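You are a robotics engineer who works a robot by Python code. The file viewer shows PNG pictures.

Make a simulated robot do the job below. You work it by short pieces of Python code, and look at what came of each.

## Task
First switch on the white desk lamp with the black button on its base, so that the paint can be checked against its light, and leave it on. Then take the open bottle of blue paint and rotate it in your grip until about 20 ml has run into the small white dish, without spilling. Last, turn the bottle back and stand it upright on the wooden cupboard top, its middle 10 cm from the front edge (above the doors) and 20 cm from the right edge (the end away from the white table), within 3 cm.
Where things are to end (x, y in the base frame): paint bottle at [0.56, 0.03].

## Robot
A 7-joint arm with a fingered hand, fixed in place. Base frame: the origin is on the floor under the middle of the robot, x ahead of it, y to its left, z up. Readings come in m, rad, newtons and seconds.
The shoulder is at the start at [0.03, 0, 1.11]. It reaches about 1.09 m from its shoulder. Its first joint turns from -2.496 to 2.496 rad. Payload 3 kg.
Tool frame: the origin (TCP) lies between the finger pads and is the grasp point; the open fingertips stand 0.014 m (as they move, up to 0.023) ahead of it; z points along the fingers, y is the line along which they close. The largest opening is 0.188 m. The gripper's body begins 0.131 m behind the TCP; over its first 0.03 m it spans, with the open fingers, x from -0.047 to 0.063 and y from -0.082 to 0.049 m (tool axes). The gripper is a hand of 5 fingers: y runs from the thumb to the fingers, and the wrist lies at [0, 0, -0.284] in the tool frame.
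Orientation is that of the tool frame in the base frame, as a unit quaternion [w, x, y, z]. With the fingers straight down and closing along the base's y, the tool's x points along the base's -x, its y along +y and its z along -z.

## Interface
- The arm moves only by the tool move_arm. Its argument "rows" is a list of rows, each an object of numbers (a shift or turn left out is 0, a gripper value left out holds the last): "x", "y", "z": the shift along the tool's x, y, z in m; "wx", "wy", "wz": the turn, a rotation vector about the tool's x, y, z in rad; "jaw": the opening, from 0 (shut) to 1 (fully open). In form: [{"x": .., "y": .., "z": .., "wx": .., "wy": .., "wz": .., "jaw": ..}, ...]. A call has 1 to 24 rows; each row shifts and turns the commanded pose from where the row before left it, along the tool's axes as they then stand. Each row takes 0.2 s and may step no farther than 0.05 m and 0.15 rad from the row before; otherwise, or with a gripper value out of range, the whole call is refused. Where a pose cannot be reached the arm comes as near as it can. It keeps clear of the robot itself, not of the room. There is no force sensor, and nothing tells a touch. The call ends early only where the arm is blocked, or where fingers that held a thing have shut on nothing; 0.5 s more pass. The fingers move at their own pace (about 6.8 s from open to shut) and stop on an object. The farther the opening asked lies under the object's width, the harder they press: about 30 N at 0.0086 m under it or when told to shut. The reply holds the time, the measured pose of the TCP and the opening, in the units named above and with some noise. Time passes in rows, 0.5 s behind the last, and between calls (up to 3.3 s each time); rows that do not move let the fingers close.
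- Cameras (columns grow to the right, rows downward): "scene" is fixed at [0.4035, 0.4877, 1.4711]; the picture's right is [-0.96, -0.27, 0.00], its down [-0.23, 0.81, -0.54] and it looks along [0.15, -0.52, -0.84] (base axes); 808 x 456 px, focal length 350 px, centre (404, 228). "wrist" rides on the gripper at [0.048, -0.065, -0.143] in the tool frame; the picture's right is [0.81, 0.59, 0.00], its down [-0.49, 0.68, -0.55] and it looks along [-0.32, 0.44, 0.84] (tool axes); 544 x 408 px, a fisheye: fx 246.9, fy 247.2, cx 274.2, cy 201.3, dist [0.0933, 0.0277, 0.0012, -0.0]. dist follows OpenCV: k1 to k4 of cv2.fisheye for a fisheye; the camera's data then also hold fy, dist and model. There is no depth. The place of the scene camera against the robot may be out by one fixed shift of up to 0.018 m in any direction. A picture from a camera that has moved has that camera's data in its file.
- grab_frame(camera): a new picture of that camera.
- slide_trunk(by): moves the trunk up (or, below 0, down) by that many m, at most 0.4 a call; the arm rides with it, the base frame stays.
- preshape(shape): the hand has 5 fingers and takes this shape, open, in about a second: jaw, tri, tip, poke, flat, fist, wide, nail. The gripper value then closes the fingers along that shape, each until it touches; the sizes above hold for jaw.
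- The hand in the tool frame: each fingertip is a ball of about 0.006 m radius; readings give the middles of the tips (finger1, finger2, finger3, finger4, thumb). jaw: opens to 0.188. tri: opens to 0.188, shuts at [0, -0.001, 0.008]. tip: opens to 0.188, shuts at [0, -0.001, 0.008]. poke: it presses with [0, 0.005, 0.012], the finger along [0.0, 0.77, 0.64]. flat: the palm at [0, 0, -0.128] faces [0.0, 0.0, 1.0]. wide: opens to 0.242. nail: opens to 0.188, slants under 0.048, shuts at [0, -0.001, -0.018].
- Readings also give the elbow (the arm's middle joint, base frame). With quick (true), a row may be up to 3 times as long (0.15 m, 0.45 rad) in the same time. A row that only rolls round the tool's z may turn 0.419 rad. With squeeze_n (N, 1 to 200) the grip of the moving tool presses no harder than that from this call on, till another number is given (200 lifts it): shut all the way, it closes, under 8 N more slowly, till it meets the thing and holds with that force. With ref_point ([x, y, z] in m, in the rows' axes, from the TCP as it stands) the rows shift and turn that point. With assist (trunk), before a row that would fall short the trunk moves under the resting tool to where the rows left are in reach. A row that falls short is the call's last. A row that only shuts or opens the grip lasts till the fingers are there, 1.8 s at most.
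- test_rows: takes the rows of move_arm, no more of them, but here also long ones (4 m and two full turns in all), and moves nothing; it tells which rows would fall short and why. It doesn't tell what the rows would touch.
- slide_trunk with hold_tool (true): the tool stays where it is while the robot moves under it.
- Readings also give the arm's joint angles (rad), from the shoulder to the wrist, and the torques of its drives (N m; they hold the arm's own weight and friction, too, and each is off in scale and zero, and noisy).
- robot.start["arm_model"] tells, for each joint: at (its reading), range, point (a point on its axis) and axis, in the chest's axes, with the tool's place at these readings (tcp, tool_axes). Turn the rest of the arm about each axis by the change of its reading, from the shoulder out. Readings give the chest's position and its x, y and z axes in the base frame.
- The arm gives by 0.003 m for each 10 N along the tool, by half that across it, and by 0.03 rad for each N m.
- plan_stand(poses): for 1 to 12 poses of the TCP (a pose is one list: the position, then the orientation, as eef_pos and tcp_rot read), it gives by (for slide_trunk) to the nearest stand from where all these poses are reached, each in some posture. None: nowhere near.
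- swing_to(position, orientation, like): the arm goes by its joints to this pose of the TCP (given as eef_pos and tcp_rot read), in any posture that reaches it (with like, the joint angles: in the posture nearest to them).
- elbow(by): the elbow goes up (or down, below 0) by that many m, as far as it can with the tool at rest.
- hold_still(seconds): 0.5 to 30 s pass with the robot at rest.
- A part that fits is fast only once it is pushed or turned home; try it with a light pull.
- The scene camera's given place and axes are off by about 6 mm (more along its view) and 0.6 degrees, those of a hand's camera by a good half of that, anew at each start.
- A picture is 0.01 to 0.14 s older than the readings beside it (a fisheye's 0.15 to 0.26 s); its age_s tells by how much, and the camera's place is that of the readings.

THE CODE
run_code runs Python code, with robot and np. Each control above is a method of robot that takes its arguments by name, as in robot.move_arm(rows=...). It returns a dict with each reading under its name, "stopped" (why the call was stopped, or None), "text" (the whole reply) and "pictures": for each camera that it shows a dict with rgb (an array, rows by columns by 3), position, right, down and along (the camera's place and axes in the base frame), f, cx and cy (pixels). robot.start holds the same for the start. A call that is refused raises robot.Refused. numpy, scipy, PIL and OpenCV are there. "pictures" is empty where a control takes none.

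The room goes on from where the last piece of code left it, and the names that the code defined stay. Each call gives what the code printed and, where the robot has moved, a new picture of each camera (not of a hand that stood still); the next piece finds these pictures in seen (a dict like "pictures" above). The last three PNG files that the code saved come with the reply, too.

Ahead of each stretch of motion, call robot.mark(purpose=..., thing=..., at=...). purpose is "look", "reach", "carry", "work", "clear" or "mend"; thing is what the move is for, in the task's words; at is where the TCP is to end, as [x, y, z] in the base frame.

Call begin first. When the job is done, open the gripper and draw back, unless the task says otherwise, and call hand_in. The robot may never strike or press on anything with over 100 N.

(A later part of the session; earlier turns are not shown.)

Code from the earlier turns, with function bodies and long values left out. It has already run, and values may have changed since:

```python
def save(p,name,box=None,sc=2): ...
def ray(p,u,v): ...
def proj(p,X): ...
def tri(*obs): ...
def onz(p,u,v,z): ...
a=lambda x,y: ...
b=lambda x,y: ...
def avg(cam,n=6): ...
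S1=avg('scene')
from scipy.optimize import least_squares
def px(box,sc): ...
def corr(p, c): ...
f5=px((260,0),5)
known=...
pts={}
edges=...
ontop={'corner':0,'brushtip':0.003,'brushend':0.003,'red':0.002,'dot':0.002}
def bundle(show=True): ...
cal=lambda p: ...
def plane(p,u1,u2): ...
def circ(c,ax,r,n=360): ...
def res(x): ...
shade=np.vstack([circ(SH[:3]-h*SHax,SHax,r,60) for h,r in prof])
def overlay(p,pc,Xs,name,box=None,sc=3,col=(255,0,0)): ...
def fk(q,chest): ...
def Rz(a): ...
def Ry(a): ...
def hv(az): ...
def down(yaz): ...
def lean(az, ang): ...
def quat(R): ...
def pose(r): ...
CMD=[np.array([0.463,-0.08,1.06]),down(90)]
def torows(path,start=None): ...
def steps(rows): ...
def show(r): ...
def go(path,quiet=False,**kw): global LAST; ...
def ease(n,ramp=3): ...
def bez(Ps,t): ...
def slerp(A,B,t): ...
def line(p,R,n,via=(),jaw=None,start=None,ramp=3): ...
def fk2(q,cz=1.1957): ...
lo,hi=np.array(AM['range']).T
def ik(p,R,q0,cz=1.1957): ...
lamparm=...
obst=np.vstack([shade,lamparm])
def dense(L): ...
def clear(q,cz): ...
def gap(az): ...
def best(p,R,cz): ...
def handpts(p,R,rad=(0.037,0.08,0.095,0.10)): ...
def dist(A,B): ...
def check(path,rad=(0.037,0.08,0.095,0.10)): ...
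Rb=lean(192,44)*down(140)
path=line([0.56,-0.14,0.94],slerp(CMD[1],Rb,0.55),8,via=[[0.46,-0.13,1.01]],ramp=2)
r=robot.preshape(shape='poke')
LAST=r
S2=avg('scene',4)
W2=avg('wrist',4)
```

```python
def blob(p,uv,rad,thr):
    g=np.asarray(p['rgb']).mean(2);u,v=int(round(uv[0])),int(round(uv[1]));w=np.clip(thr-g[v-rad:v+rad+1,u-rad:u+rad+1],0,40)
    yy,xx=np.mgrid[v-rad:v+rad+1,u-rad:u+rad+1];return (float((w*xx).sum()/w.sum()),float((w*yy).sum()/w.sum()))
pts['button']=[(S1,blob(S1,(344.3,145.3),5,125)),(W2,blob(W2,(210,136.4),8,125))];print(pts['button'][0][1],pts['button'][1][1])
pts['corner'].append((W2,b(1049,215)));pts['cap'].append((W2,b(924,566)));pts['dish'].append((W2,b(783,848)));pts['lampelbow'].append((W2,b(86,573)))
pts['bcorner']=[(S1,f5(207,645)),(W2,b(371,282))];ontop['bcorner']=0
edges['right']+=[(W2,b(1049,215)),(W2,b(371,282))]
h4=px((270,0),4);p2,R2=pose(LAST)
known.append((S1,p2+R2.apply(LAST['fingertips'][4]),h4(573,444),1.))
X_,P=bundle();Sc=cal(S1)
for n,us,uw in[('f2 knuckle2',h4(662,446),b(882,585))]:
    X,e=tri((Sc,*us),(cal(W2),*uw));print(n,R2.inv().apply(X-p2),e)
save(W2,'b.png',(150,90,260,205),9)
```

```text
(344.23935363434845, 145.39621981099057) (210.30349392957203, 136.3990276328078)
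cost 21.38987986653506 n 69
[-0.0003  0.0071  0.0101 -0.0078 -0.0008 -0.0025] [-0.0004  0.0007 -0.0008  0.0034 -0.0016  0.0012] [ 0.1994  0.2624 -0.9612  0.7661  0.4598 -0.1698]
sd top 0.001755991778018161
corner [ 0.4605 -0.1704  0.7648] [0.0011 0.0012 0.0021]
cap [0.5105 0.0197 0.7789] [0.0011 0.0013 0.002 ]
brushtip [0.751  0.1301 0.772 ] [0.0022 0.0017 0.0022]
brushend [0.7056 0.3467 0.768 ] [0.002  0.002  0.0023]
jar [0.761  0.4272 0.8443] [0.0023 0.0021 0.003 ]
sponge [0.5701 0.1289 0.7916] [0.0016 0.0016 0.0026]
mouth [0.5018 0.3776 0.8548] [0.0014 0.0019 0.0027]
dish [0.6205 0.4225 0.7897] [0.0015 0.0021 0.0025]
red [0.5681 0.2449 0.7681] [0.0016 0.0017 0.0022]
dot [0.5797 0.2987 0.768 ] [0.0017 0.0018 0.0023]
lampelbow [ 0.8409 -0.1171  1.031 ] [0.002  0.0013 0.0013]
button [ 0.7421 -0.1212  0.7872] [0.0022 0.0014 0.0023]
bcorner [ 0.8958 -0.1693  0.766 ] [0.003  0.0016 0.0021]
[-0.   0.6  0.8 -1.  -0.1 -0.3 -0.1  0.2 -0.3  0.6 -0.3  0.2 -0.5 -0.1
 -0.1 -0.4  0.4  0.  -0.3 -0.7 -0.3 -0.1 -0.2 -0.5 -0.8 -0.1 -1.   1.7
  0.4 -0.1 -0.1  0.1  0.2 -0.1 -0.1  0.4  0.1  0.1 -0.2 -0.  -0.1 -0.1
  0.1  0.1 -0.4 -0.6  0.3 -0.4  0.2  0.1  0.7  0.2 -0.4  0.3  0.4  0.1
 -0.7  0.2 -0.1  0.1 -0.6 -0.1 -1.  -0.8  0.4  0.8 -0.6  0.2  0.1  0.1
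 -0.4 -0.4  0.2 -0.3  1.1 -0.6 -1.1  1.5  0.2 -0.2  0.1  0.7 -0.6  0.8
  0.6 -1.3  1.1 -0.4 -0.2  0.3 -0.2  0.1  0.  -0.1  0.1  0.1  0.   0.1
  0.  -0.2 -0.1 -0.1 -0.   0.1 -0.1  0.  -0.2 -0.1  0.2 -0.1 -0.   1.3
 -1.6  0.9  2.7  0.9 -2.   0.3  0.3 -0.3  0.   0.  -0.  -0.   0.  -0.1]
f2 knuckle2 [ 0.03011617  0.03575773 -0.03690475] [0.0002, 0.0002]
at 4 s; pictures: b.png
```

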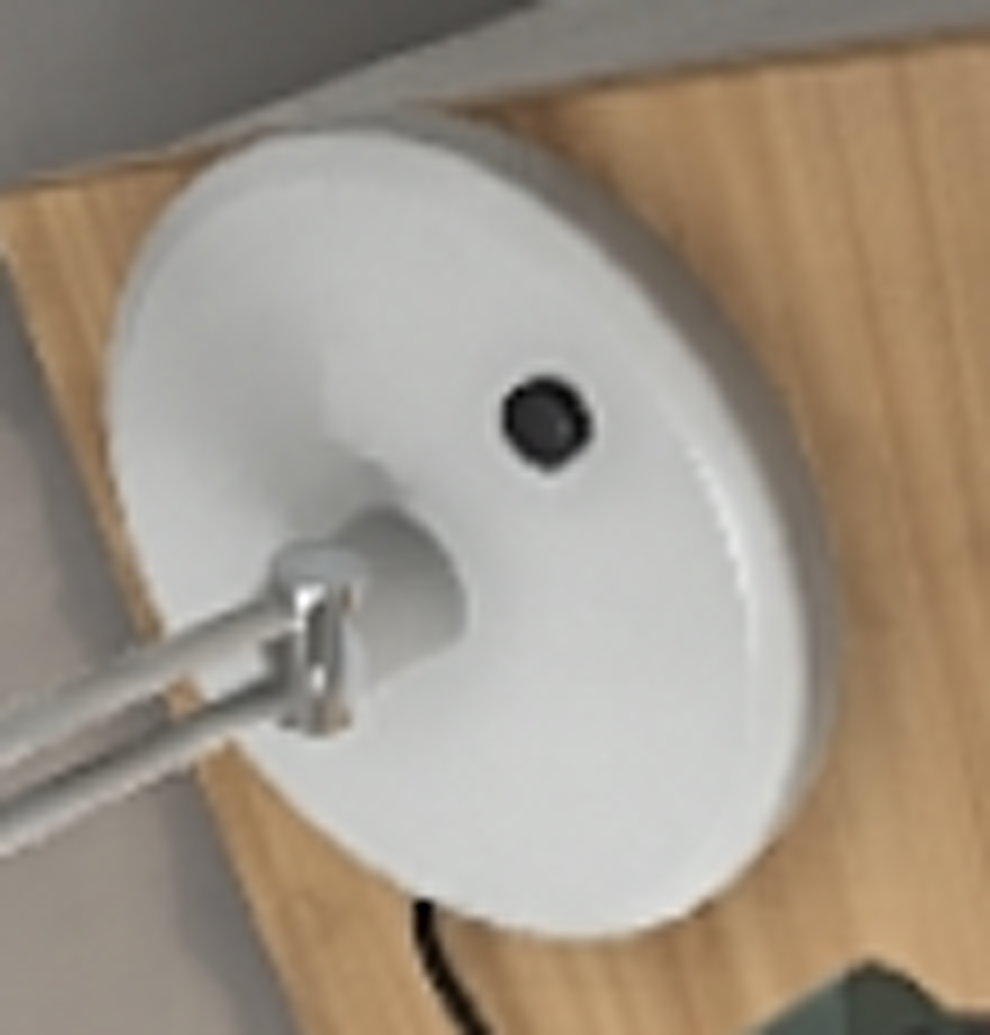

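```python
TIP=np.array([-0.0008,0.0086,0.0072])
def handpts(p,R,rad):
    out=[]
    for ang in(-18,54,126,198,270):
        if rad=='poke':
            pr=[(0.037,-0.128),(0.087,-0.06),(0.046,-0.036),(0.015,-0.048)] if ang!=270 else [(0.037,-0.128),(0.044,-0.055),(0.018,-0.015),(-0.0086,0.007)]
        else:pr=list(zip(rad,(-0.128,-0.065,-0.025,0.008)))
        out.append(dense([np.r_[r*hv(ang)[:2],z] for r,z in pr]))
    return p+R.apply(np.vstack(out))
Rb=lean(203,36)*down(135);BT=np.array([0.742,-0.121,0.789])
ph=BT+[0,0,0.026]-Rb.apply(TIP)
path=line(ph,Rb,9,via=[[0.70,-0.14,0.87]],ramp=2)
check(path,'poke')
print(dist(handpts(ph-[0,0,0.024],Rb,'poke'),obst),np.sort(handpts(ph-[0,0,0.024],Rb,'poke')[:72,2])[:3])
```

```text
[ 0.56 -0.14  0.94] [ 0.25  0.25  0.17  0.48 -0.53  0.02 -2.04] 0.0 arm 0.101 fing 0.067 cam 0.176 zmin 0.932
[ 0.577 -0.14   0.931] [ 0.21  0.27  0.21  0.46 -0.53  0.03 -2.11] 0.0 arm 0.096 fing 0.066 cam 0.172 zmin 0.923
[ 0.609 -0.14   0.915] [ 0.08  0.3   0.33  0.41 -0.46  0.05 -2.35] 0.0 arm 0.091 fing 0.069 cam 0.17 zmin 0.907
[ 0.638 -0.139  0.898] [-0.06  0.33  0.42  0.35 -0.15  0.08 -2.75] 0.0 arm 0.09 fing 0.077 cam 0.174 zmin 0.891
[ 0.664 -0.138  0.883] [-0.26  0.37  0.52  0.28  0.05  0.14 -3.  ] 0.42 arm 0.09 fing 0.09 cam 0.182 zmin 0.875
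[ 0.687 -0.137  0.868] [-0.18  0.41  0.4   0.25  0.23  0.15 -3.  ] 2.19 arm 0.082 fing 0.101 cam 0.193 zmin 0.861
[ 0.707 -0.135  0.854] [ 0.9   0.46 -0.41  0.21  0.83  0.14 -3.  ] 0.01 arm 0.106 fing 0.081 cam 0.206 zmin 0.847
[ 0.724 -0.133  0.841] [ 0.87  0.5  -0.37  0.18  0.72  0.16 -3.  ] 0.0 arm 0.114 fing 0.065 cam 0.211 zmin 0.833
[ 0.737 -0.131  0.828] [ 0.86  0.54 -0.34  0.14  0.62  0.17 -3.  ] 0.0 arm 0.123 fing 0.051 cam 0.198 zmin 0.821
[ 0.743 -0.129  0.822] [ 0.86  0.56 -0.33  0.12  0.57  0.18 -3.  ] 0.0 arm 0.128 fing 0.046 cam 0.193 zmin 0.815
(9, np.float64(0.0361), np.float64(0.0484))
would fall short: row 4, 5, 6, 7, 8, 9 (row 4: joint 7 at its end (1 is at the shoulder); short by 0.006 m and 0.017 rad; another posture of the arm reaches the last pose; with assist the robot looks for a place from which the rows are in reach)
fingertips at the last pose, as now bent (base frame): [[0.712, -0.154, 0.854], [0.707, -0.137, 0.852], [0.715, -0.127, 0.861], [0.728, -0.136, 0.87], [0.742, -0.122, 0.814]]
0.04034523438888723 [0.80345667 0.80345667 0.80366084]
at 4 s; pictures: scene, wrist
```

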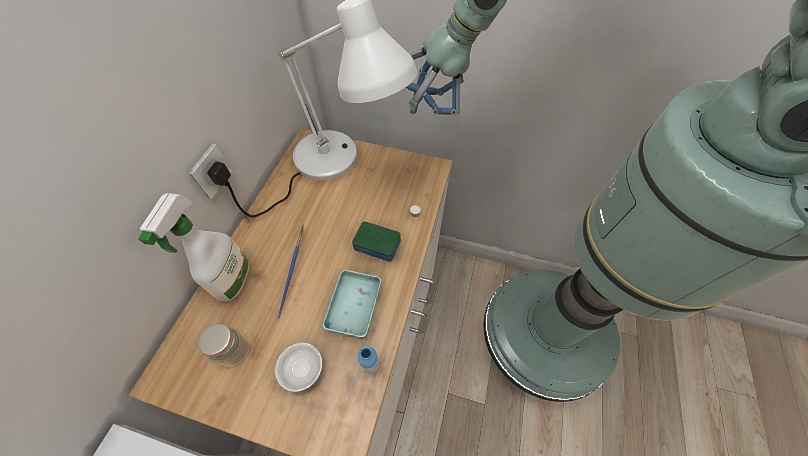

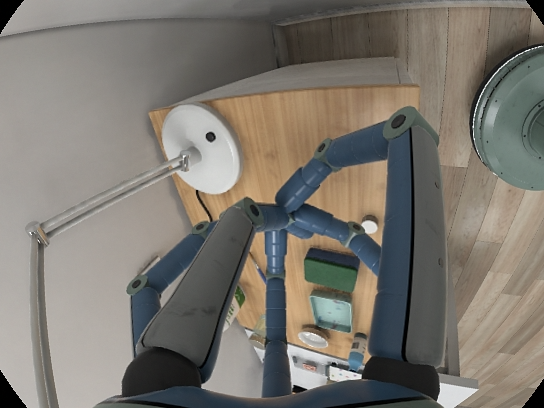

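```python
def ik3(p,R,q0,j3,cz=1.1957):
    def f(q):
        a_,b_,_=fk2(q,cz);return np.r_[(a_-p)*100,(b_*R.inv()).as_rotvec()*30,(q[2]-j3)*3]
    o=least_squares(f,np.clip(q0,lo+1e-3,hi-1e-3),bounds=(lo,hi));return o.x,np.linalg.norm(o.fun[:6])
def jcheck(q1,rad,n=9,verbose=True):
    q0=np.array(LAST['joint angles']);cz=LAST['chest position'][2];m=[]
    for t in np.linspace(0,1,n):
        q=q0+(q1-q0)*t;p,R,L=fk2(q,cz);H=handpts(p,R,rad);m.append((clear(q,cz),dist(H,obst),L[:,1].min()))
        if verbose:print(p.round(3),'arm',m[-1][0],'fing',round(m[-1][1],3),'ymin',m[-1][2].round(3),'zmin',H[:,2].min().round(3))
    return np.min(m,0).round(3)
for az,tl,ya in[(195,38,115),(200,38,115),(200,40,120)]:
  for j3 in (0.1,0.0,-0.1):
    Rb=lean(az,tl)*down(ya);ph=BT+[0,0,0.028]-Rb.apply(TIP)
    q,e=ik3(ph,Rb,np.array([0.3,0.5,0,0.2,0,0.1,-2.4]),j3);print(az,tl,ya,q.round(2),round(e,2),clear(q,1.1957),jcheck(q,'poke',verbose=False))
```

```text
195 38 115 [ 0.76  0.51 -0.3   0.2   0.95  0.11 -3.  ] 0.36 0.112 [ 0.099  0.052 -0.271]
195 38 115 [ 0.77  0.51 -0.31  0.2   0.95  0.11 -3.  ] 0.27 0.112 [ 0.099  0.052 -0.273]
195 38 115 [ 0.78  0.52 -0.32  0.2   0.96  0.11 -3.  ] 0.19 0.112 [ 0.099  0.053 -0.275]
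200 38 115 [ 0.72  0.52 -0.25  0.18  0.92  0.14 -3.  ] 0.34 0.126 [ 0.099  0.053 -0.268]
200 38 115 [ 0.74  0.52 -0.26  0.18  0.92  0.14 -3.  ] 0.25 0.126 [ 0.099  0.054 -0.27 ]
200 38 115 [ 0.75  0.52 -0.27  0.18  0.93  0.14 -3.  ] 0.16 0.126 [ 0.099  0.054 -0.272]
200 40 120 [ 0.89  0.54 -0.35  0.16  0.84  0.14 -3.  ] 0.31 0.131 [ 0.099  0.053 -0.297]
200 40 120 [ 0.9   0.54 -0.36  0.16  0.84  0.14 -3.  ] 0.24 0.131 [ 0.099  0.054 -0.299]
200 40 120 [ 0.91  0.55 -0.36  0.16  0.85  0.13 -3.  ] 0.18 0.131 [ 0.099  0.054 -0.299]
at 4 s; pictures: none, as the robot has not moved
```

```python
for az,tl,ya in[(190,40,125),(195,40,125),(195,44,125)]:
  for j3 in (0.1,0.0):
    Rb=lean(az,tl)*down(ya);ph=BT+[0,0,0.028]-Rb.apply(TIP)
    q,e=ik3(ph,Rb,np.array([0.3,0.5,0,0.2,-1.4,-0.1,-1.0]),j3);print(az,tl,ya,q.round(2),round(e,2),clear(q,1.1957),jcheck(q,'poke',verbose=False))
Rb=lean(194,42)*down(125);ph=BT+[0,0,0.028]-Rb.apply(TIP)
qb,e=ik3(ph,Rb,np.array([0.3,0.5,0,0.2,-1.4,-0.1,-1.0]),0.05);print(qb);jcheck(qb,'poke')
```

```text
190 40 125 [ 0.2   0.48  0.1   0.27 -1.56 -0.11 -0.92] 0.0 0.101 [ 0.099  0.054 -0.187]
190 40 125 [ 0.33  0.48 -0.    0.28 -1.46 -0.11 -0.95] 0.0 0.101 [ 0.099  0.054 -0.204]
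195 40 125 [ 0.23  0.49  0.1   0.25 -1.77 -0.14 -0.71] 0.0 0.116 [ 0.099  0.054 -0.194]
195 40 125 [ 0.36  0.49 -0.    0.26 -1.69 -0.13 -0.72] 0.0 0.116 [ 0.099  0.054 -0.21 ]
195 44 125 [ 0.26  0.49  0.1   0.27 -1.47 -0.15 -1.03] 0.0 0.127 [ 0.099  0.058 -0.194]
195 44 125 [ 0.38  0.49 -0.    0.28 -1.38 -0.15 -1.06] 0.0 0.127 [ 0.099  0.058 -0.211]
[ 0.30200429  0.48736105  0.05        0.27066145 -1.51413955 -0.13544652
 -0.94554963]
[ 0.564 -0.141  0.941] arm 0.099 fing 0.065 ymin -0.142 zmin 0.933
[ 0.597 -0.169  0.932] arm 0.108 fing 0.075 ymin -0.169 zmin 0.924
[ 0.629 -0.189  0.923] arm 0.116 fing 0.088 ymin -0.189 zmin 0.915
[ 0.659 -0.2    0.913] arm 0.12 fing 0.102 ymin -0.2 zmin 0.905
[ 0.686 -0.201  0.901] arm 0.122 fing 0.114 ymin -0.201 zmin 0.893
[ 0.708 -0.193  0.887] arm 0.121 fing 0.116 ymin -0.193 zmin 0.879
[ 0.726 -0.178  0.869] arm 0.12 fing 0.095 ymin -0.185 zmin 0.861
[ 0.737 -0.156  0.848] arm 0.119 fing 0.075 ymin -0.182 zmin 0.84
[ 0.741 -0.13   0.824] arm 0.118 fing 0.058 ymin -0.178 zmin 0.817
at 4 s; pictures: none, as the robot has not moved
```

```python
robot.mark(purpose='reach',thing='black button of the desk lamp',at=ph.round(3).tolist())
r=robot.swing_to(position=ph.tolist(),orientation=quat(Rb),like=qb.tolist());LAST=r;print(r['text'])
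CMD[0],CMD[1]=ph,Rb
p3,R3=pose(r);print(p3-ph,'tip',p3+R3.apply(r['fingertips'][4]))
S3=avg('scene',4);W3=avg('wrist',4)
save(S3,'a.png',(280,70,440,200),7);save(W3,'b.png',None,2.5)
print(proj(cal(W3),BT),proj(cal(W3),p3+R3.apply(r['fingertips'][4])),proj(Sc,p3+R3.apply(r['fingertips'][4])))
```

```text
time: 6.5
eef_pos: [0.7408, -0.1301, 0.8242]
tcp_rot: [0.359, -0.279, 0.89, -0.022]
grip_width: 0.0001
shape: poke
fingertips: [[0.0148, -0.005, -0.051], [0.0091, 0.0134, -0.0508], [-0.0097, 0.0128, -0.051], [-0.0148, -0.0048, -0.0512], [0.0, -0.0002, 0.0084]]
joint angles: [0.323, 0.485, 0.033, 0.272, -1.491, -0.134, -0.956]
joint torques: [-0.35, -15.58, -0.59, -1.17, 0.32, -0.36, 0.06]
elbow: [0.4253, -0.1464, 1.2256]
trunk travel left (down, up): [-0.219, 0.271]
chest position: [0.0004, 0.0002, 1.1939]
chest axes: [[1.0, 0.0, 0.0001], [0.0, 1.0, 0.0002], [-0.0001, -0.0002, 1.0]]
[-0.00022084 -0.00028581  0.00028687] tip [ 0.74637092 -0.12891395  0.81802277]
[303.84628927 170.91789305] [274.51229968 179.51859588] [342.27326438 134.55869762]
at 7 s; pictures: scene, wrist, a.png, b.png
```

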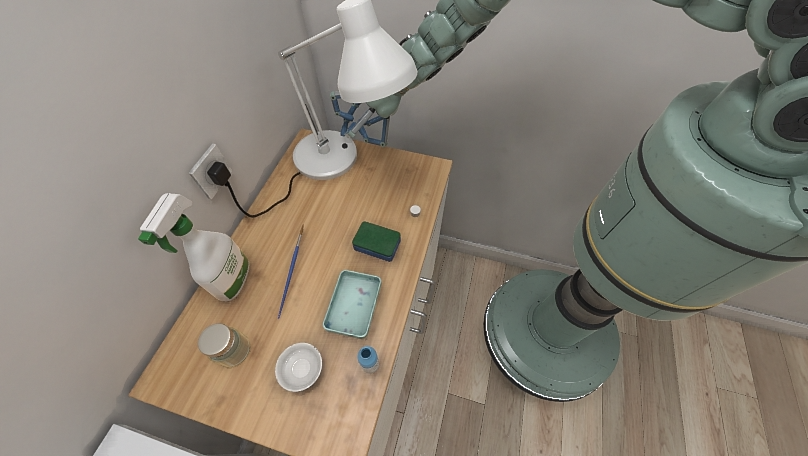

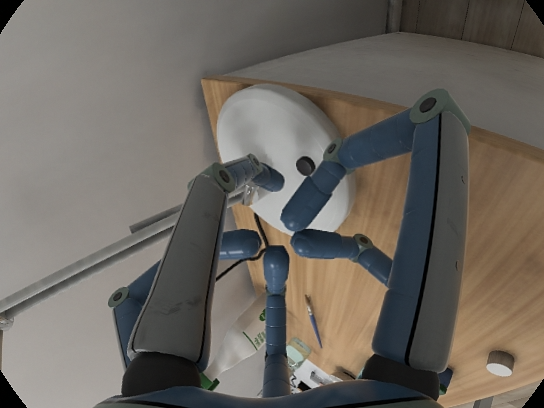

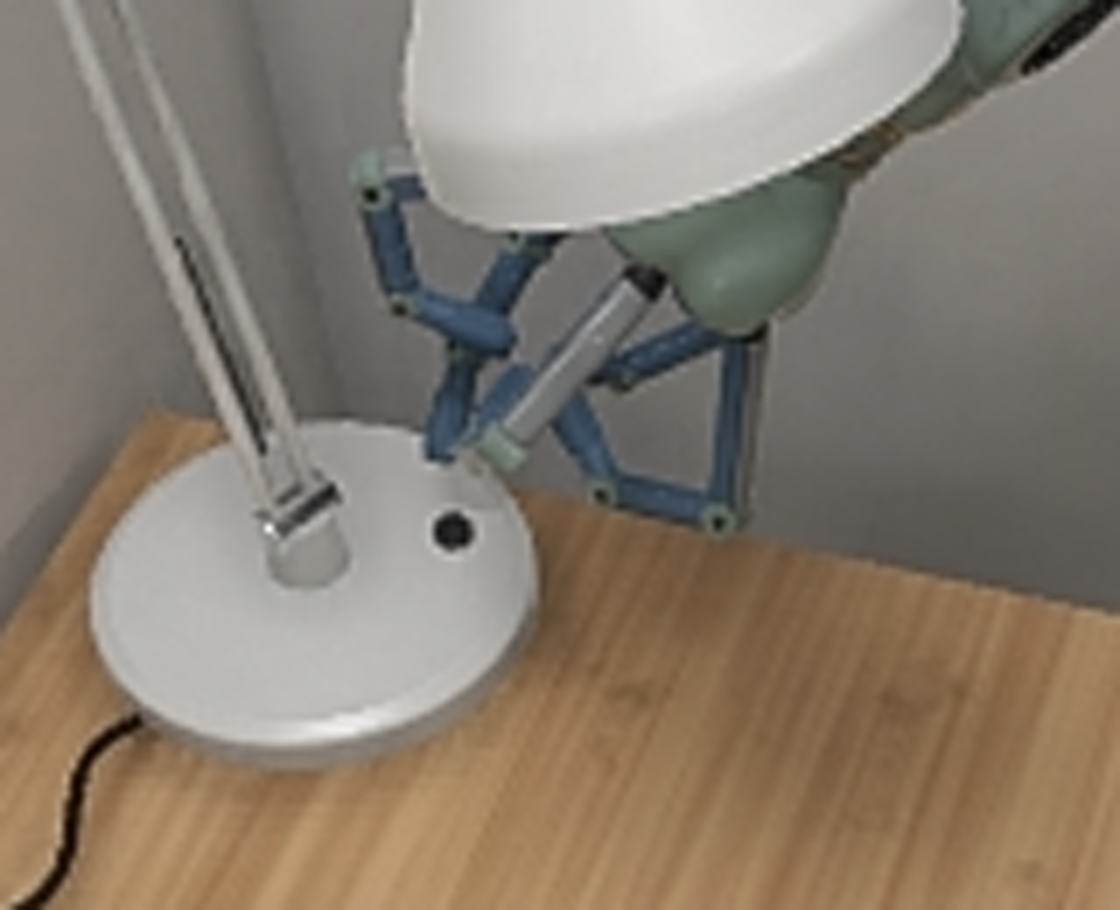

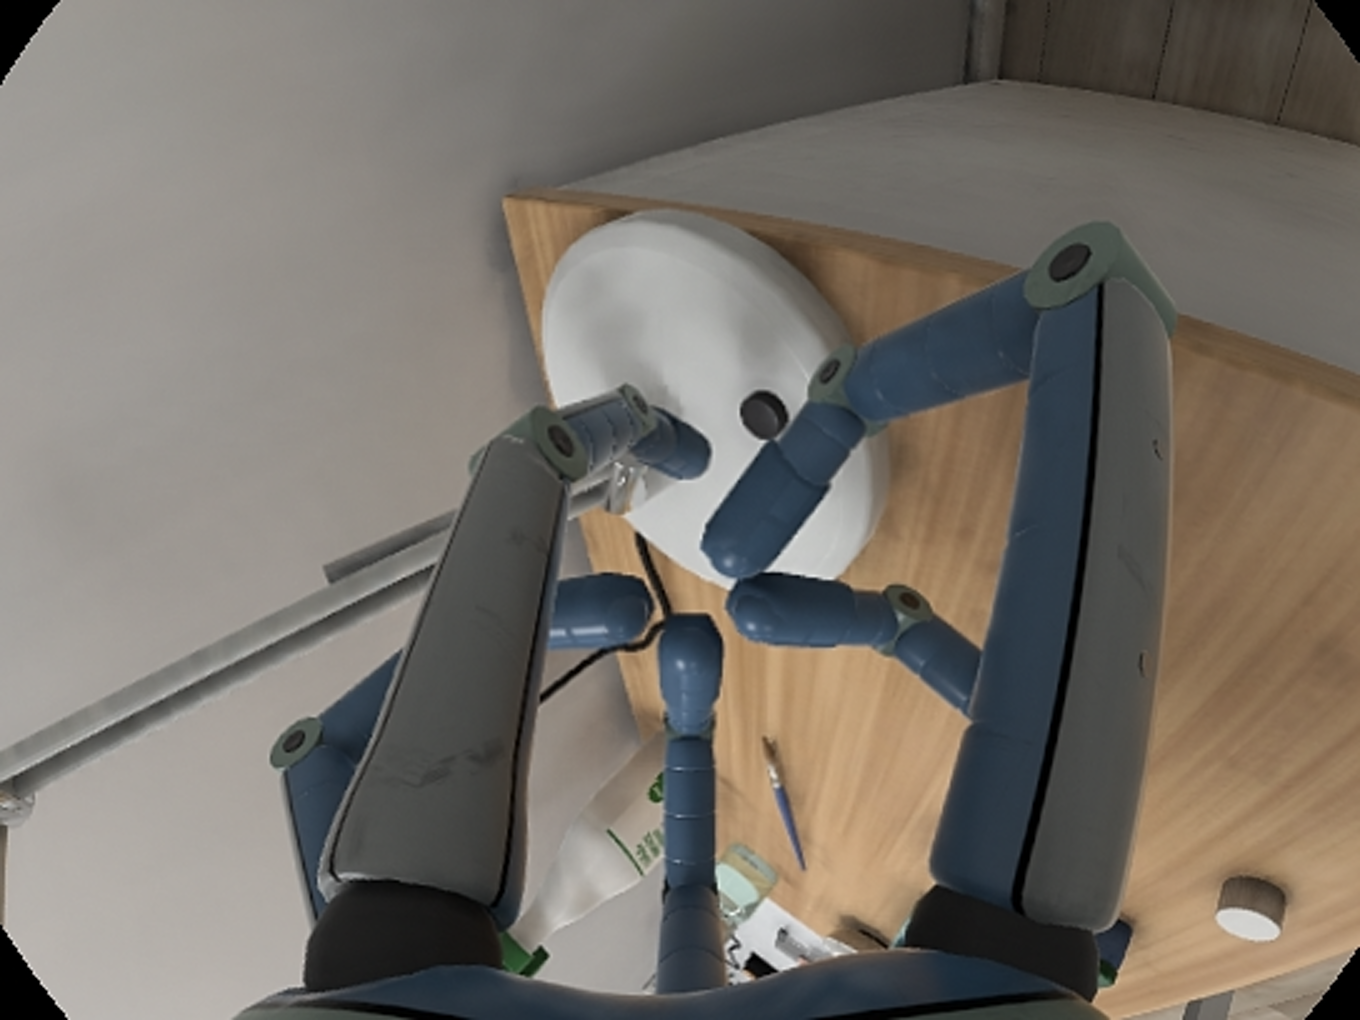

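```python
TIP=np.array(LAST['fingertips'][4])
pts['button'].append((W3,b(764.5,414.5)));pts['bcorner'].append((W3,b(502,199)));pts['cap'].append((W3,b(1248,922)));pts['brushtip'].append((W3,b(766,736)));pts['brushend'].append((W3,b(804,870)))
edges['right']+=[(W3,b(502,199))]
known.append((S1,p3+R3.apply(TIP),px((280,70),7)(441,447),1.))
pts.pop('lampelbow')
X_,P=bundle();Sc=cal(S1)
bt=P['button']
overlay(W3,cal(W3),np.vstack([circ(bt+[0,0,0.002],[0,0,1],0.006,24),circ(bt-[0,0,0.002],[0,0,1],0.006,12),circ(p3+R3.apply(TIP),W3['along'],0.006,20)]),'b.png',(240,130,340,210),12)
```

```text
cost 12.954715114607776 n 79
[-0.0007  0.0103  0.0077 -0.0057 -0.0013 -0.0041] [-0.0027  0.0009 -0.0029  0.0064  0.0016  0.004 ] [ 0.1997  0.2622 -0.9596  0.7628  0.4597 -0.1716]
sd top 0.0014212450864841877
corner [ 0.46   -0.1719  0.7624] [0.0011 0.0012 0.002 ]
cap [0.5111 0.0204 0.7761] [0.001  0.0011 0.0016]
brushtip [0.7533 0.1304 0.768 ] [0.0012 0.0016 0.0015]
brushend [0.7072 0.3489 0.765 ] [0.0014 0.0017 0.0017]
jar [0.763  0.4299 0.841 ] [0.0021 0.0019 0.0028]
sponge [0.5711 0.1295 0.7885] [0.0015 0.0015 0.0025]
mouth [0.5019 0.38   0.8531] [0.0014 0.0017 0.0025]
dish [0.6214 0.425  0.7877] [0.0014 0.0018 0.0023]
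red [0.5689 0.2463 0.765 ] [0.0015 0.0016 0.002 ]
dot [0.5805 0.3005 0.7649] [0.0015 0.0016 0.002 ]
button [ 0.7457 -0.1224  0.7839] [0.0014 0.0013 0.0017]
bcorner [ 0.9007 -0.1717  0.7624] [0.0024 0.0012 0.0017]
[-0.1  0.9  0.6 -0.7 -0.2 -0.5 -0.9  0.3 -1.   1.1  0.3  0.7 -0.3 -0.3
  0.2 -1.   1.  -0.5  0.1 -0.8  0.4 -0.1  0.1  0.1  0.2  0.4 -0.5  1.4
  0.4  0.8  0.2 -0.1 -0.3  0.1  0.1 -0.2 -0.2  0.3  0.1 -0.  -0.1 -0.1
 -0.1 -0.2  0.   0.   0.3 -0.5  0.2 -0.5 -0.1 -0.   0.7  0.  -0.3  0.5
  0.1 -0.2 -0.3  0.2 -0.2 -0.1 -0.4  0.1  0.1 -0.6 -0.1  0.2  0.3 -0.2
  0.2  0.5  0.3  0.4 -0.4 -0.9  0.1  0.4 -0.1  1.1 -0.6 -1.2 -0.3  0.1
  1.1  0.  -0.3  0.3  0.8  0.2 -0.1 -0.4  0.6  0.5 -1.   0.8 -0.3 -0.2
  0.3 -0.2 -0.1 -0.   0.1 -0.  -0.2 -0.2  0.3  0.3  0.3 -0.3 -0.1  0.
  0.  -0.1  0.1 -0.2 -0.1  0.2 -0.2  0.  -0.   0.4 -0.1 -0.5 -0.1  0.2
 -0.1 -0.3  0.1 -0.4 -0.   0.3 -0.2]
at 7 s; pictures: b.png
```

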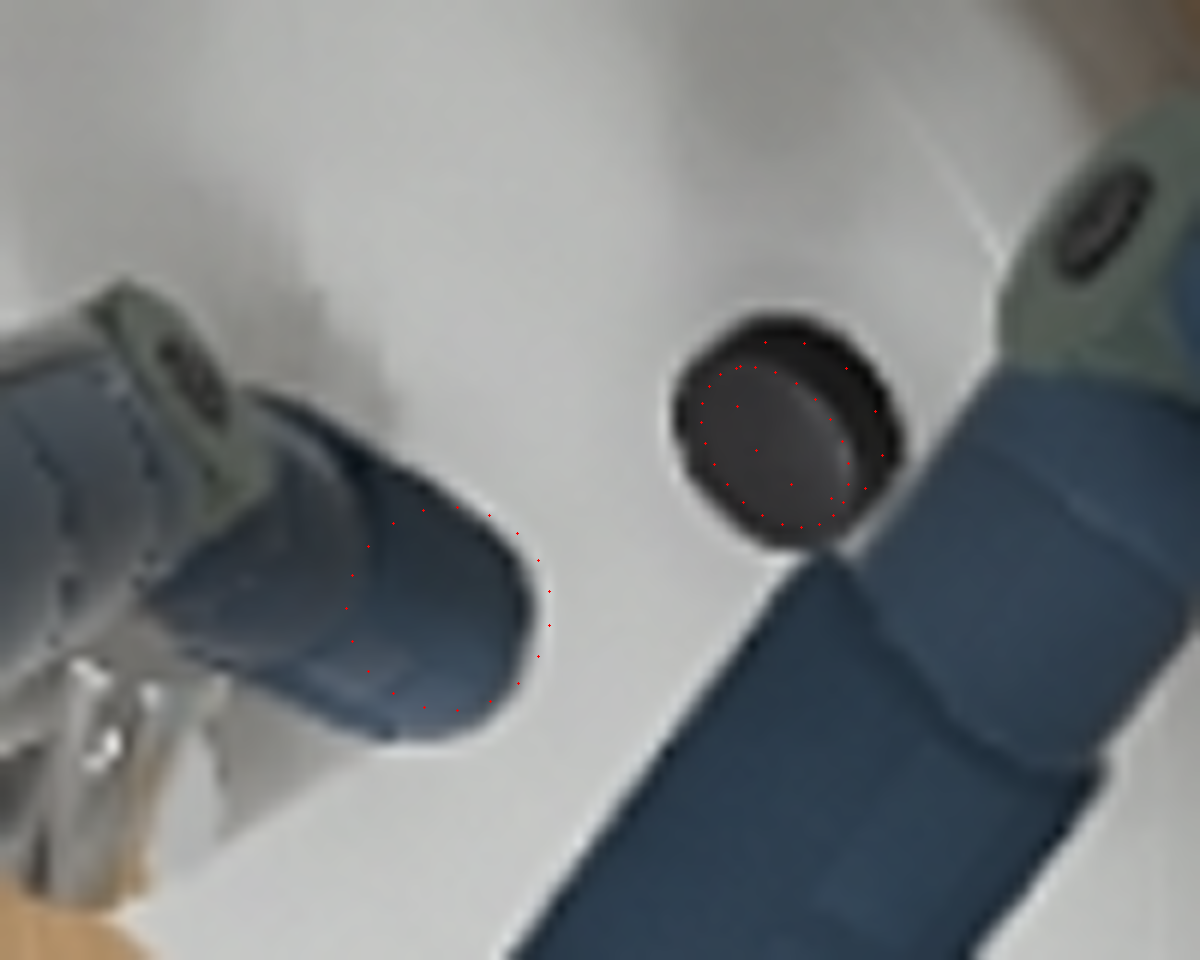

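```python
BT=np.array([0.7452,-0.1222,0.7865])
pp=BT+[0,0,0.003]-Rb.apply(TIP)
robot.mark(purpose='work',thing='black button of the desk lamp',at=pp.round(3).tolist())
path=[((CMD[0]+pp+[0,0,0.016])/2,Rb)]+[(pp+[0,0,h],Rb) for h in(0.015,0.009,0.005,0.003,0.0015,0)]
r=go(path)
p4,R4=pose(r);print('tip',p4+R4.apply(r['fingertips'][4]))
W4=avg('wrist',2);save(W4,'b.png',(220,120,340,230),9)
```

```text
time: 8.2
eef_pos: [0.7404, -0.1231, 0.7961]
tcp_rot: [0.359, -0.279, 0.89, -0.022]
grip_width: 0.0001
shape: poke
fingertips: [[0.0148, -0.005, -0.051], [0.0091, 0.0134, -0.0508], [-0.0097, 0.0128, -0.051], [-0.0148, -0.0048, -0.0512], [0.0, -0.0002, 0.0084]]
joint angles: [0.283, 0.51, 0.054, 0.26, -1.424, -0.136, -1.025]
joint torques: [-0.41, -11.34, -0.24, 2.16, 0.06, 0.48, 0.07]
elbow: [0.4272, -0.1423, 1.2011]
joints allow a turn about the tool's z of: [4.014, -2.618]
trunk travel left (down, up): [-0.219, 0.271]
chest position: [0.0005, 0.0004, 1.1939]
chest axes: [[1.0, 0.0, 0.0], [0.0, 1.0, 0.0], [0.0, 0.0, 1.0]]
err [0.0008 0.0003 0.0004] [ 0.1  -0.16 -0.17]
tip [ 0.74597092 -0.12191395  0.78992277]
at 8 s; pictures: scene, wrist, b.png
```

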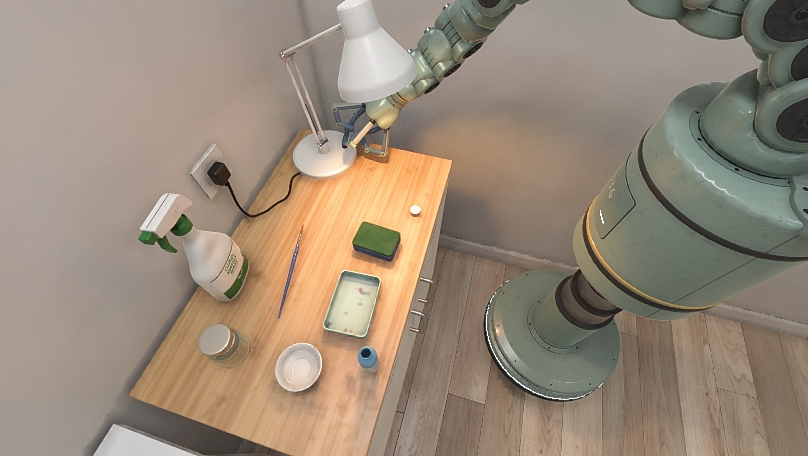

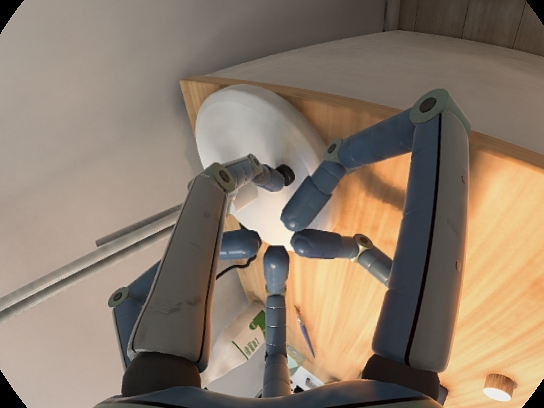

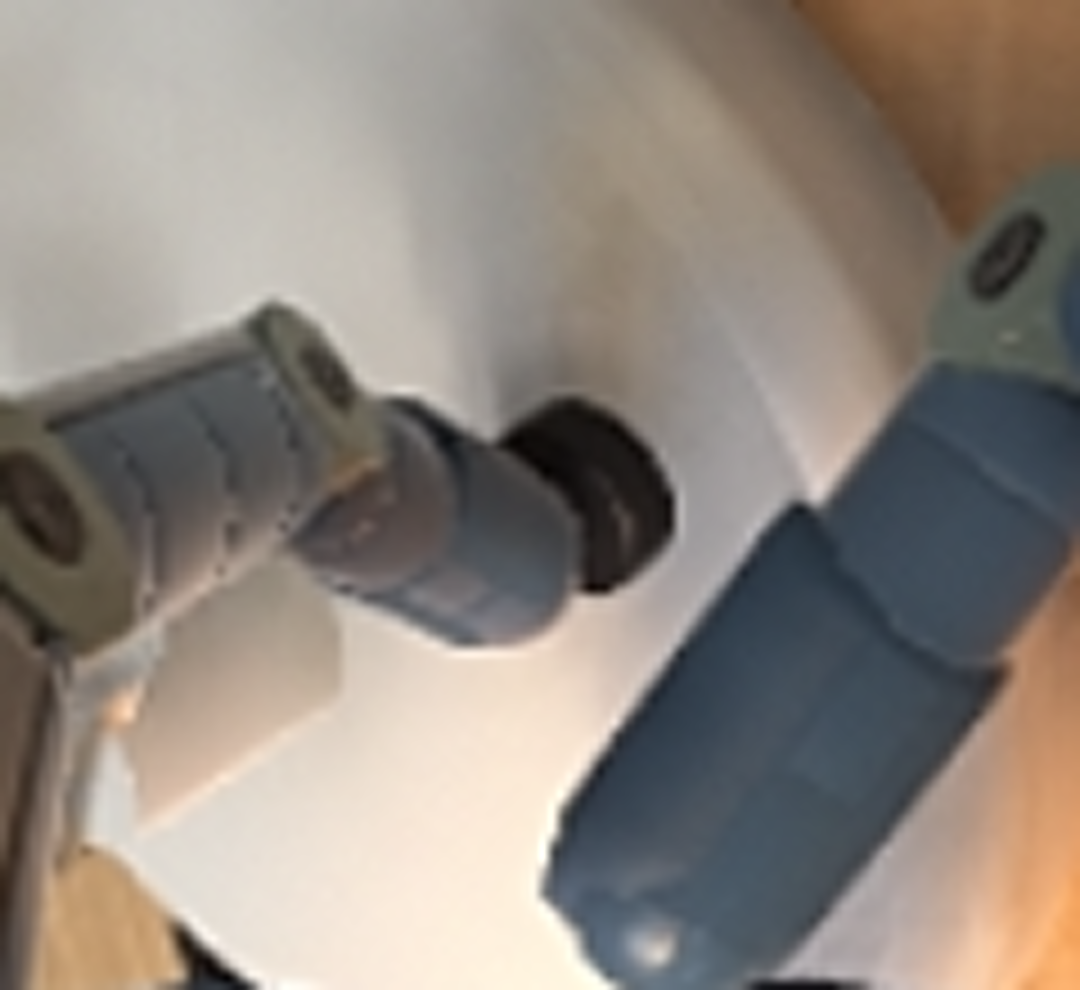

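```python
ZT=0.763
Rr=lean(190,40)*down(105)
path1=[(CMD[0]+[0,0,0.008],Rb)]
path1+=line([0.585,-0.115,0.905],Rr,7,via=[[0.725,-0.13,0.87]],start=path1[0],ramp=2)
AL=24;LP=218
Rg=lean(LP,AL)*gap(LP+180)
BO=np.array([0.5019,0.380,0.])
phov=BO+[0,0,0.905]+0.02*hv(250)
path2=line(phov,Rg,16,via=[[0.49,-0.08,0.92],[0.47,0.25,0.95]],start=path1[-1][:2],jaw=0.42)
check(path1+path2,(0.037,0.08,0.095,0.10))
```

```text
[ 0.74  -0.123  0.796] [ 0.3   0.51  0.04  0.26 -1.44 -0.14 -1.01] 0.0 arm 0.121 fing 0.005 cam 0.202 zmin 0.734
[ 0.74  -0.123  0.804] [ 0.31  0.5   0.04  0.27 -1.44 -0.13 -1.01] 0.0 arm 0.119 fing 0.004 cam 0.203 zmin 0.742
[ 0.736 -0.124  0.815] [ 0.31  0.49  0.04  0.28 -1.41 -0.13 -1.01] 0.0 arm 0.116 fing 0.007 cam 0.209 zmin 0.753
[ 0.724 -0.125  0.835] [ 0.3   0.46  0.05  0.31 -1.34 -0.13 -1.06] 0.0 arm 0.111 fing 0.012 cam 0.22 zmin 0.775
[ 0.706 -0.125  0.854] [ 0.29  0.43  0.07  0.35 -1.23 -0.13 -1.15] 0.0 arm 0.107 fing 0.033 cam 0.206 zmin 0.792
[ 0.68  -0.124  0.87 ] [ 0.3   0.39  0.08  0.39 -1.08 -0.14 -1.3 ] 0.0 arm 0.104 fing 0.061 cam 0.195 zmin 0.807
[ 0.647 -0.121  0.886] [ 0.34  0.36  0.07  0.45 -0.9  -0.15 -1.45] 0.0 arm 0.106 fing 0.094 cam 0.188 zmin 0.822
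[ 0.607 -0.117  0.899] [ 0.39  0.32  0.05  0.5  -0.75 -0.18 -1.57] 0.0 arm 0.114 fing 0.091 cam 0.19 zmin 0.834
[ 0.585 -0.115  0.905] [ 0.41  0.3   0.04  0.53 -0.69 -0.19 -1.61] 0.0 arm 0.121 fing 0.092 cam 0.195 zmin 0.84
[ 0.578 -0.112  0.906] [ 0.42  0.3   0.03  0.54 -0.69 -0.2  -1.6 ] 0.0 arm 0.122 fing 0.09 cam 0.195 zmin 0.841
[ 0.566 -0.103  0.908] [ 0.41  0.29  0.03  0.55 -0.68 -0.2  -1.61] 0.0 arm 0.122 fing 0.085 cam 0.193 zmin 0.844
[ 0.549 -0.083  0.912] [ 0.39  0.27  0.02  0.57 -0.64 -0.2  -1.62] 0.0 arm 0.119 fing 0.077 cam 0.186 zmin 0.849
[ 0.534 -0.057  0.916] [ 0.34  0.26  0.01  0.59 -0.59 -0.21 -1.62] 0.0 arm 0.115 fing 0.071 cam 0.176 zmin 0.854
[ 0.521 -0.025  0.919] [ 0.26  0.24  0.    0.61 -0.51 -0.21 -1.61] 0.0 arm 0.112 fing 0.072 cam 0.165 zmin 0.859
[0.511 0.012 0.923] [ 0.15  0.23 -0.    0.62 -0.43 -0.21 -1.59] 0.0 arm 0.113 fing 0.074 cam 0.155 zmin 0.863
[0.502 0.052 0.925] [ 0.03  0.22 -0.    0.63 -0.35 -0.2  -1.55] 0.0 arm 0.119 fing 0.079 cam 0.148 zmin 0.867
[0.495 0.095 0.928] [-0.1   0.22 -0.    0.62 -0.26 -0.18 -1.51] 0.0 arm 0.131 fing 0.089 cam 0.147 zmin 0.87
[0.49  0.138 0.929] [-0.23  0.21 -0.    0.61 -0.18 -0.16 -1.46] 0.0 arm 0.149 fing 0.109 cam 0.152 zmin 0.873
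[0.487 0.182 0.929] [-0.35  0.22 -0.    0.59 -0.11 -0.13 -1.42] 0.0 arm 0.172 fing 0.138 cam 0.162 zmin 0.874
[0.485 0.224 0.927] [-0.45  0.23 -0.01  0.57 -0.06 -0.1  -1.38] 0.0 arm 0.198 fing 0.165 cam 0.178 zmin 0.874
[0.485 0.265 0.924] [-0.53  0.24 -0.01  0.54 -0.01 -0.07 -1.34] 0.0 arm 0.224 fing 0.19 cam 0.197 zmin 0.873
[0.487 0.302 0.92 ] [-0.58  0.26 -0.01  0.5   0.02 -0.04 -1.32] 0.0 arm 0.248 fing 0.216 cam 0.217 zmin 0.869
[0.49  0.334 0.914] [-0.63  0.28 -0.01  0.47  0.03 -0.   -1.3 ] 0.0 arm 0.269 fing 0.242 cam 0.237 zmin 0.864
[0.493 0.353 0.908] [-0.65  0.3  -0.01  0.44  0.04  0.02 -1.3 ] 0.0 arm 0.28 fing 0.258 cam 0.249 zmin 0.86
[0.495 0.361 0.905] [-0.66  0.31 -0.    0.43  0.04  0.02 -1.3 ] 0.0 arm 0.285 fing 0.265 cam 0.254 zmin 0.857
(24, np.float64(0.0439), np.float64(0.0561))
every row is in reach
fingertips at the last pose, as now bent (base frame): [[0.467, 0.34, 0.945], [0.466, 0.358, 0.95], [0.482, 0.363, 0.957], [0.494, 0.348, 0.957], [0.498, 0.363, 0.898]]
at 8 s; pictures: scene, wrist
```

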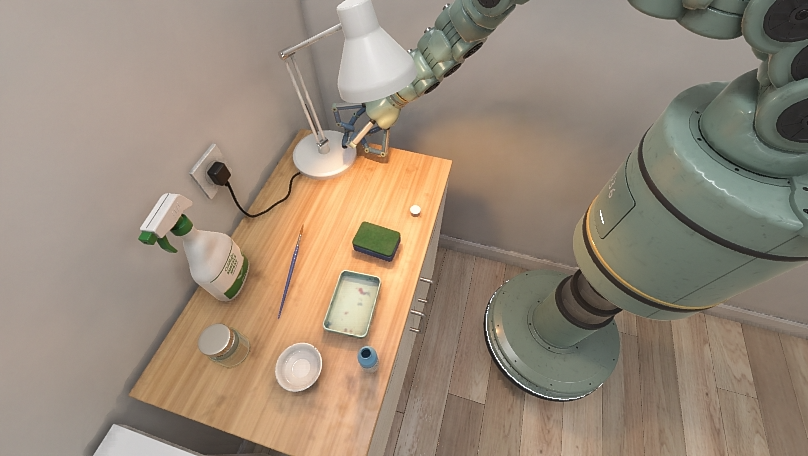

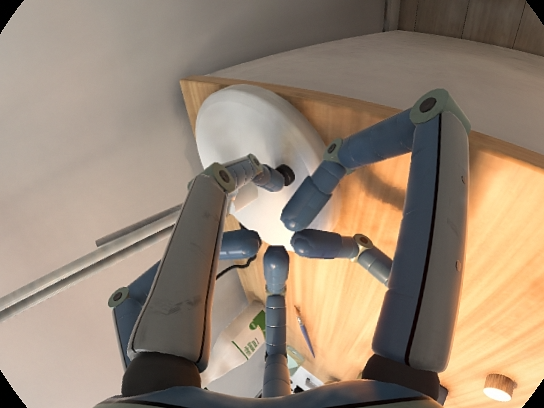

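```python
robot.mark(purpose='clear',thing='black button of the desk lamp',at=[0.585,-0.115,0.905])
r=go(path1,quiet=True)
assert not r['stopped']
robot.mark(purpose='reach',thing='bottle of blue paint',at=[0.5,0.378,0.815])
r=robot.preshape(shape='jaw');LAST=r;print(r['joint angles'],r['fingertips'])
r=go(path2)
S5=avg('scene',4);W5=avg('wrist',6)
save(W5,'b.png',None,2.5)
```

```text
[0.297, 0.304, 0.293, 0.522, -0.623, -0.136, -2.053] [[0.0949, -0.0308, 0.008], [0.0586, 0.0806, 0.0077], [-0.058, 0.0796, 0.0081], [-0.095, -0.0312, 0.0076], [-0.0002, -0.0991, 0.0085]]
time: 15.0
eef_pos: [0.496, 0.361, 0.904]
tcp_rot: [0.185, -0.171, 0.963, 0.097]
grip_width: 0.0784
shape: jaw
fingertips: [[0.0432, -0.0143, 0.0071], [0.0275, 0.0367, 0.0079], [-0.0269, 0.0366, 0.0079], [-0.0438, -0.0149, 0.0081], [0.0001, -0.0461, 0.0081]]
joint angles: [-0.642, 0.307, -0.026, 0.433, 0.271, 0.023, -1.499]
joint torques: [-0.68, -14.65, -0.39, -1.69, -0.19, -0.35, 0.08]
elbow: [0.3167, 0.23, 1.3791]
joints allow a turn about the tool's z of: [5.236, -2.618]
trunk travel left (down, up): [-0.219, 0.271]
chest position: [-0.0002, -0.0011, 1.1966]
chest axes: [[1.0, 0.0, -0.0001], [0.0, 1.0, 0.0], [0.0001, 0.0, 1.0]]
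err [ 0.0009 -0.0002 -0.001 ] [-0.06 -0.19  0.1 ]
at 15 s; pictures: scene, wrist, b.png
```

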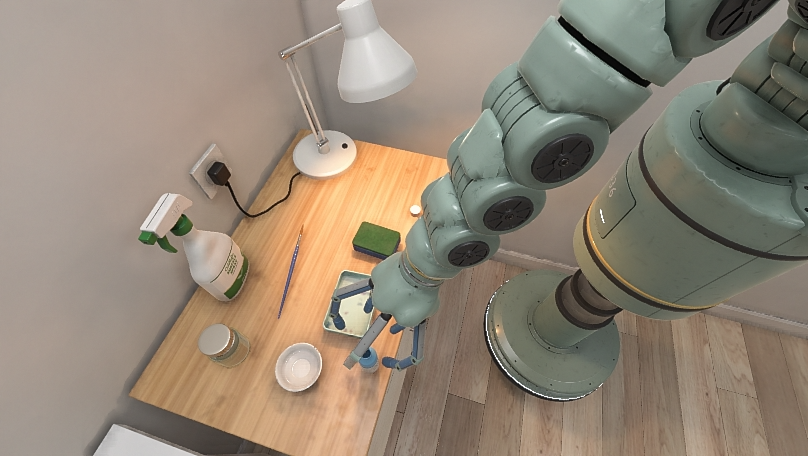

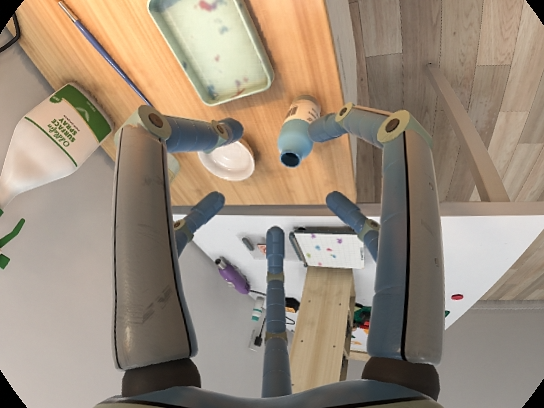

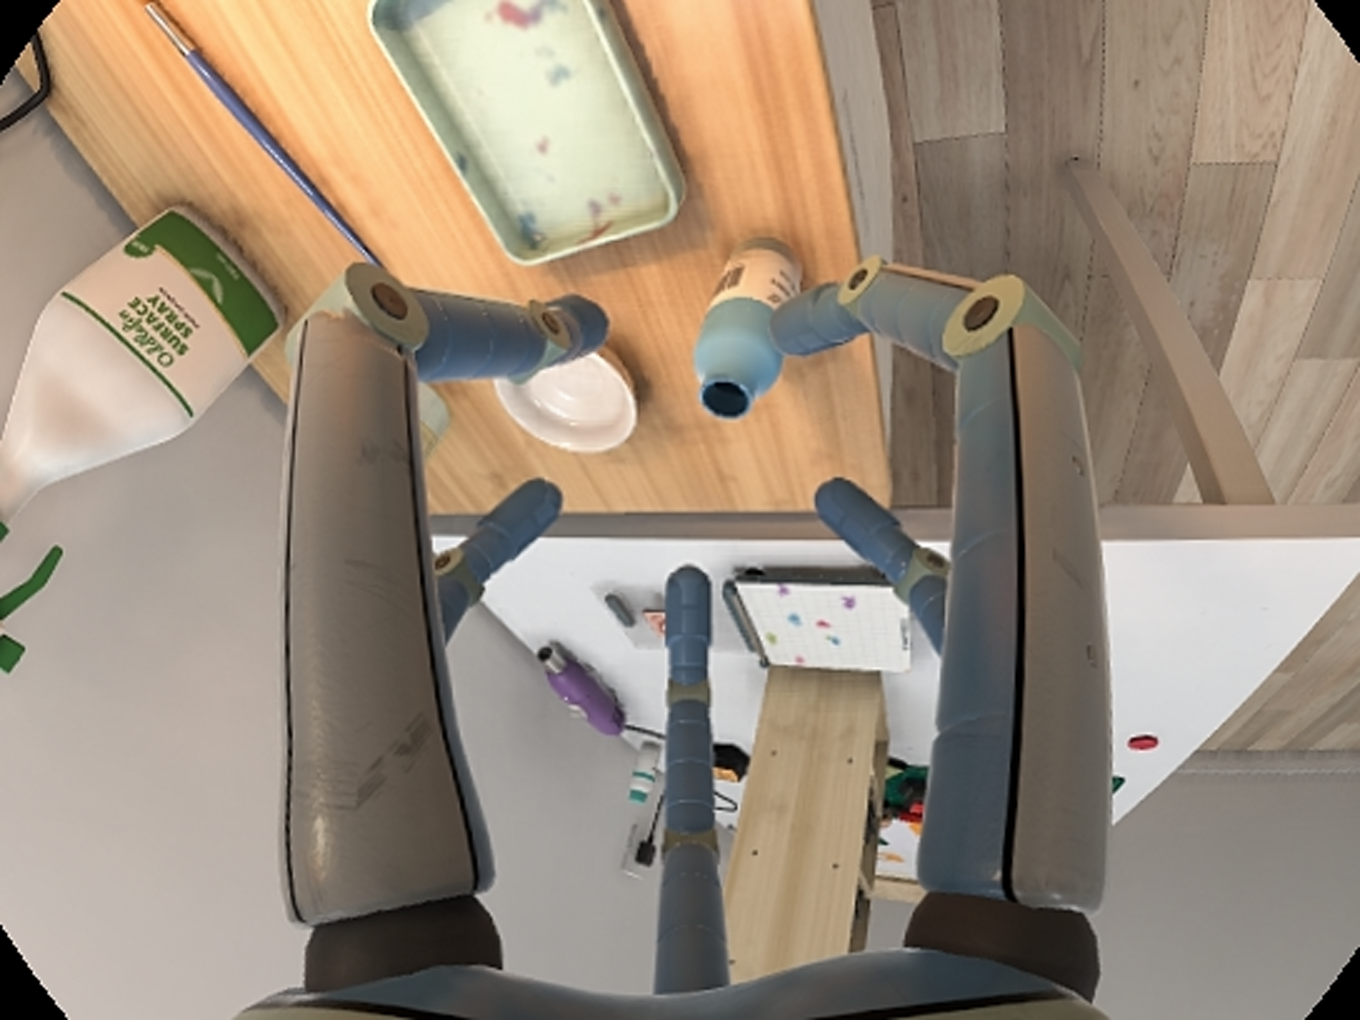

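```python
save(W5,'a.png',(262,85,337,175),12)
save(W5,'b.png',(188,125,268,190),14)
save(S5,'c.png',(268,335,332,399),16)
print(np.abs(S5['rgb'][0:100,330:420]-S1['rgb'][0:100,330:420]).mean())
for n in('mouth','dish','red','dot'):print(n,proj(cal(W5),P[n]))
```

```text
8.441206790123456
mouth [288.13651717 158.33224312]
dish [223.60445484 158.83946065]
red [201.4460737    2.41332008]
dot [214.72076844  56.07825725]
at 15 s; pictures: a.png, b.png, c.png
```

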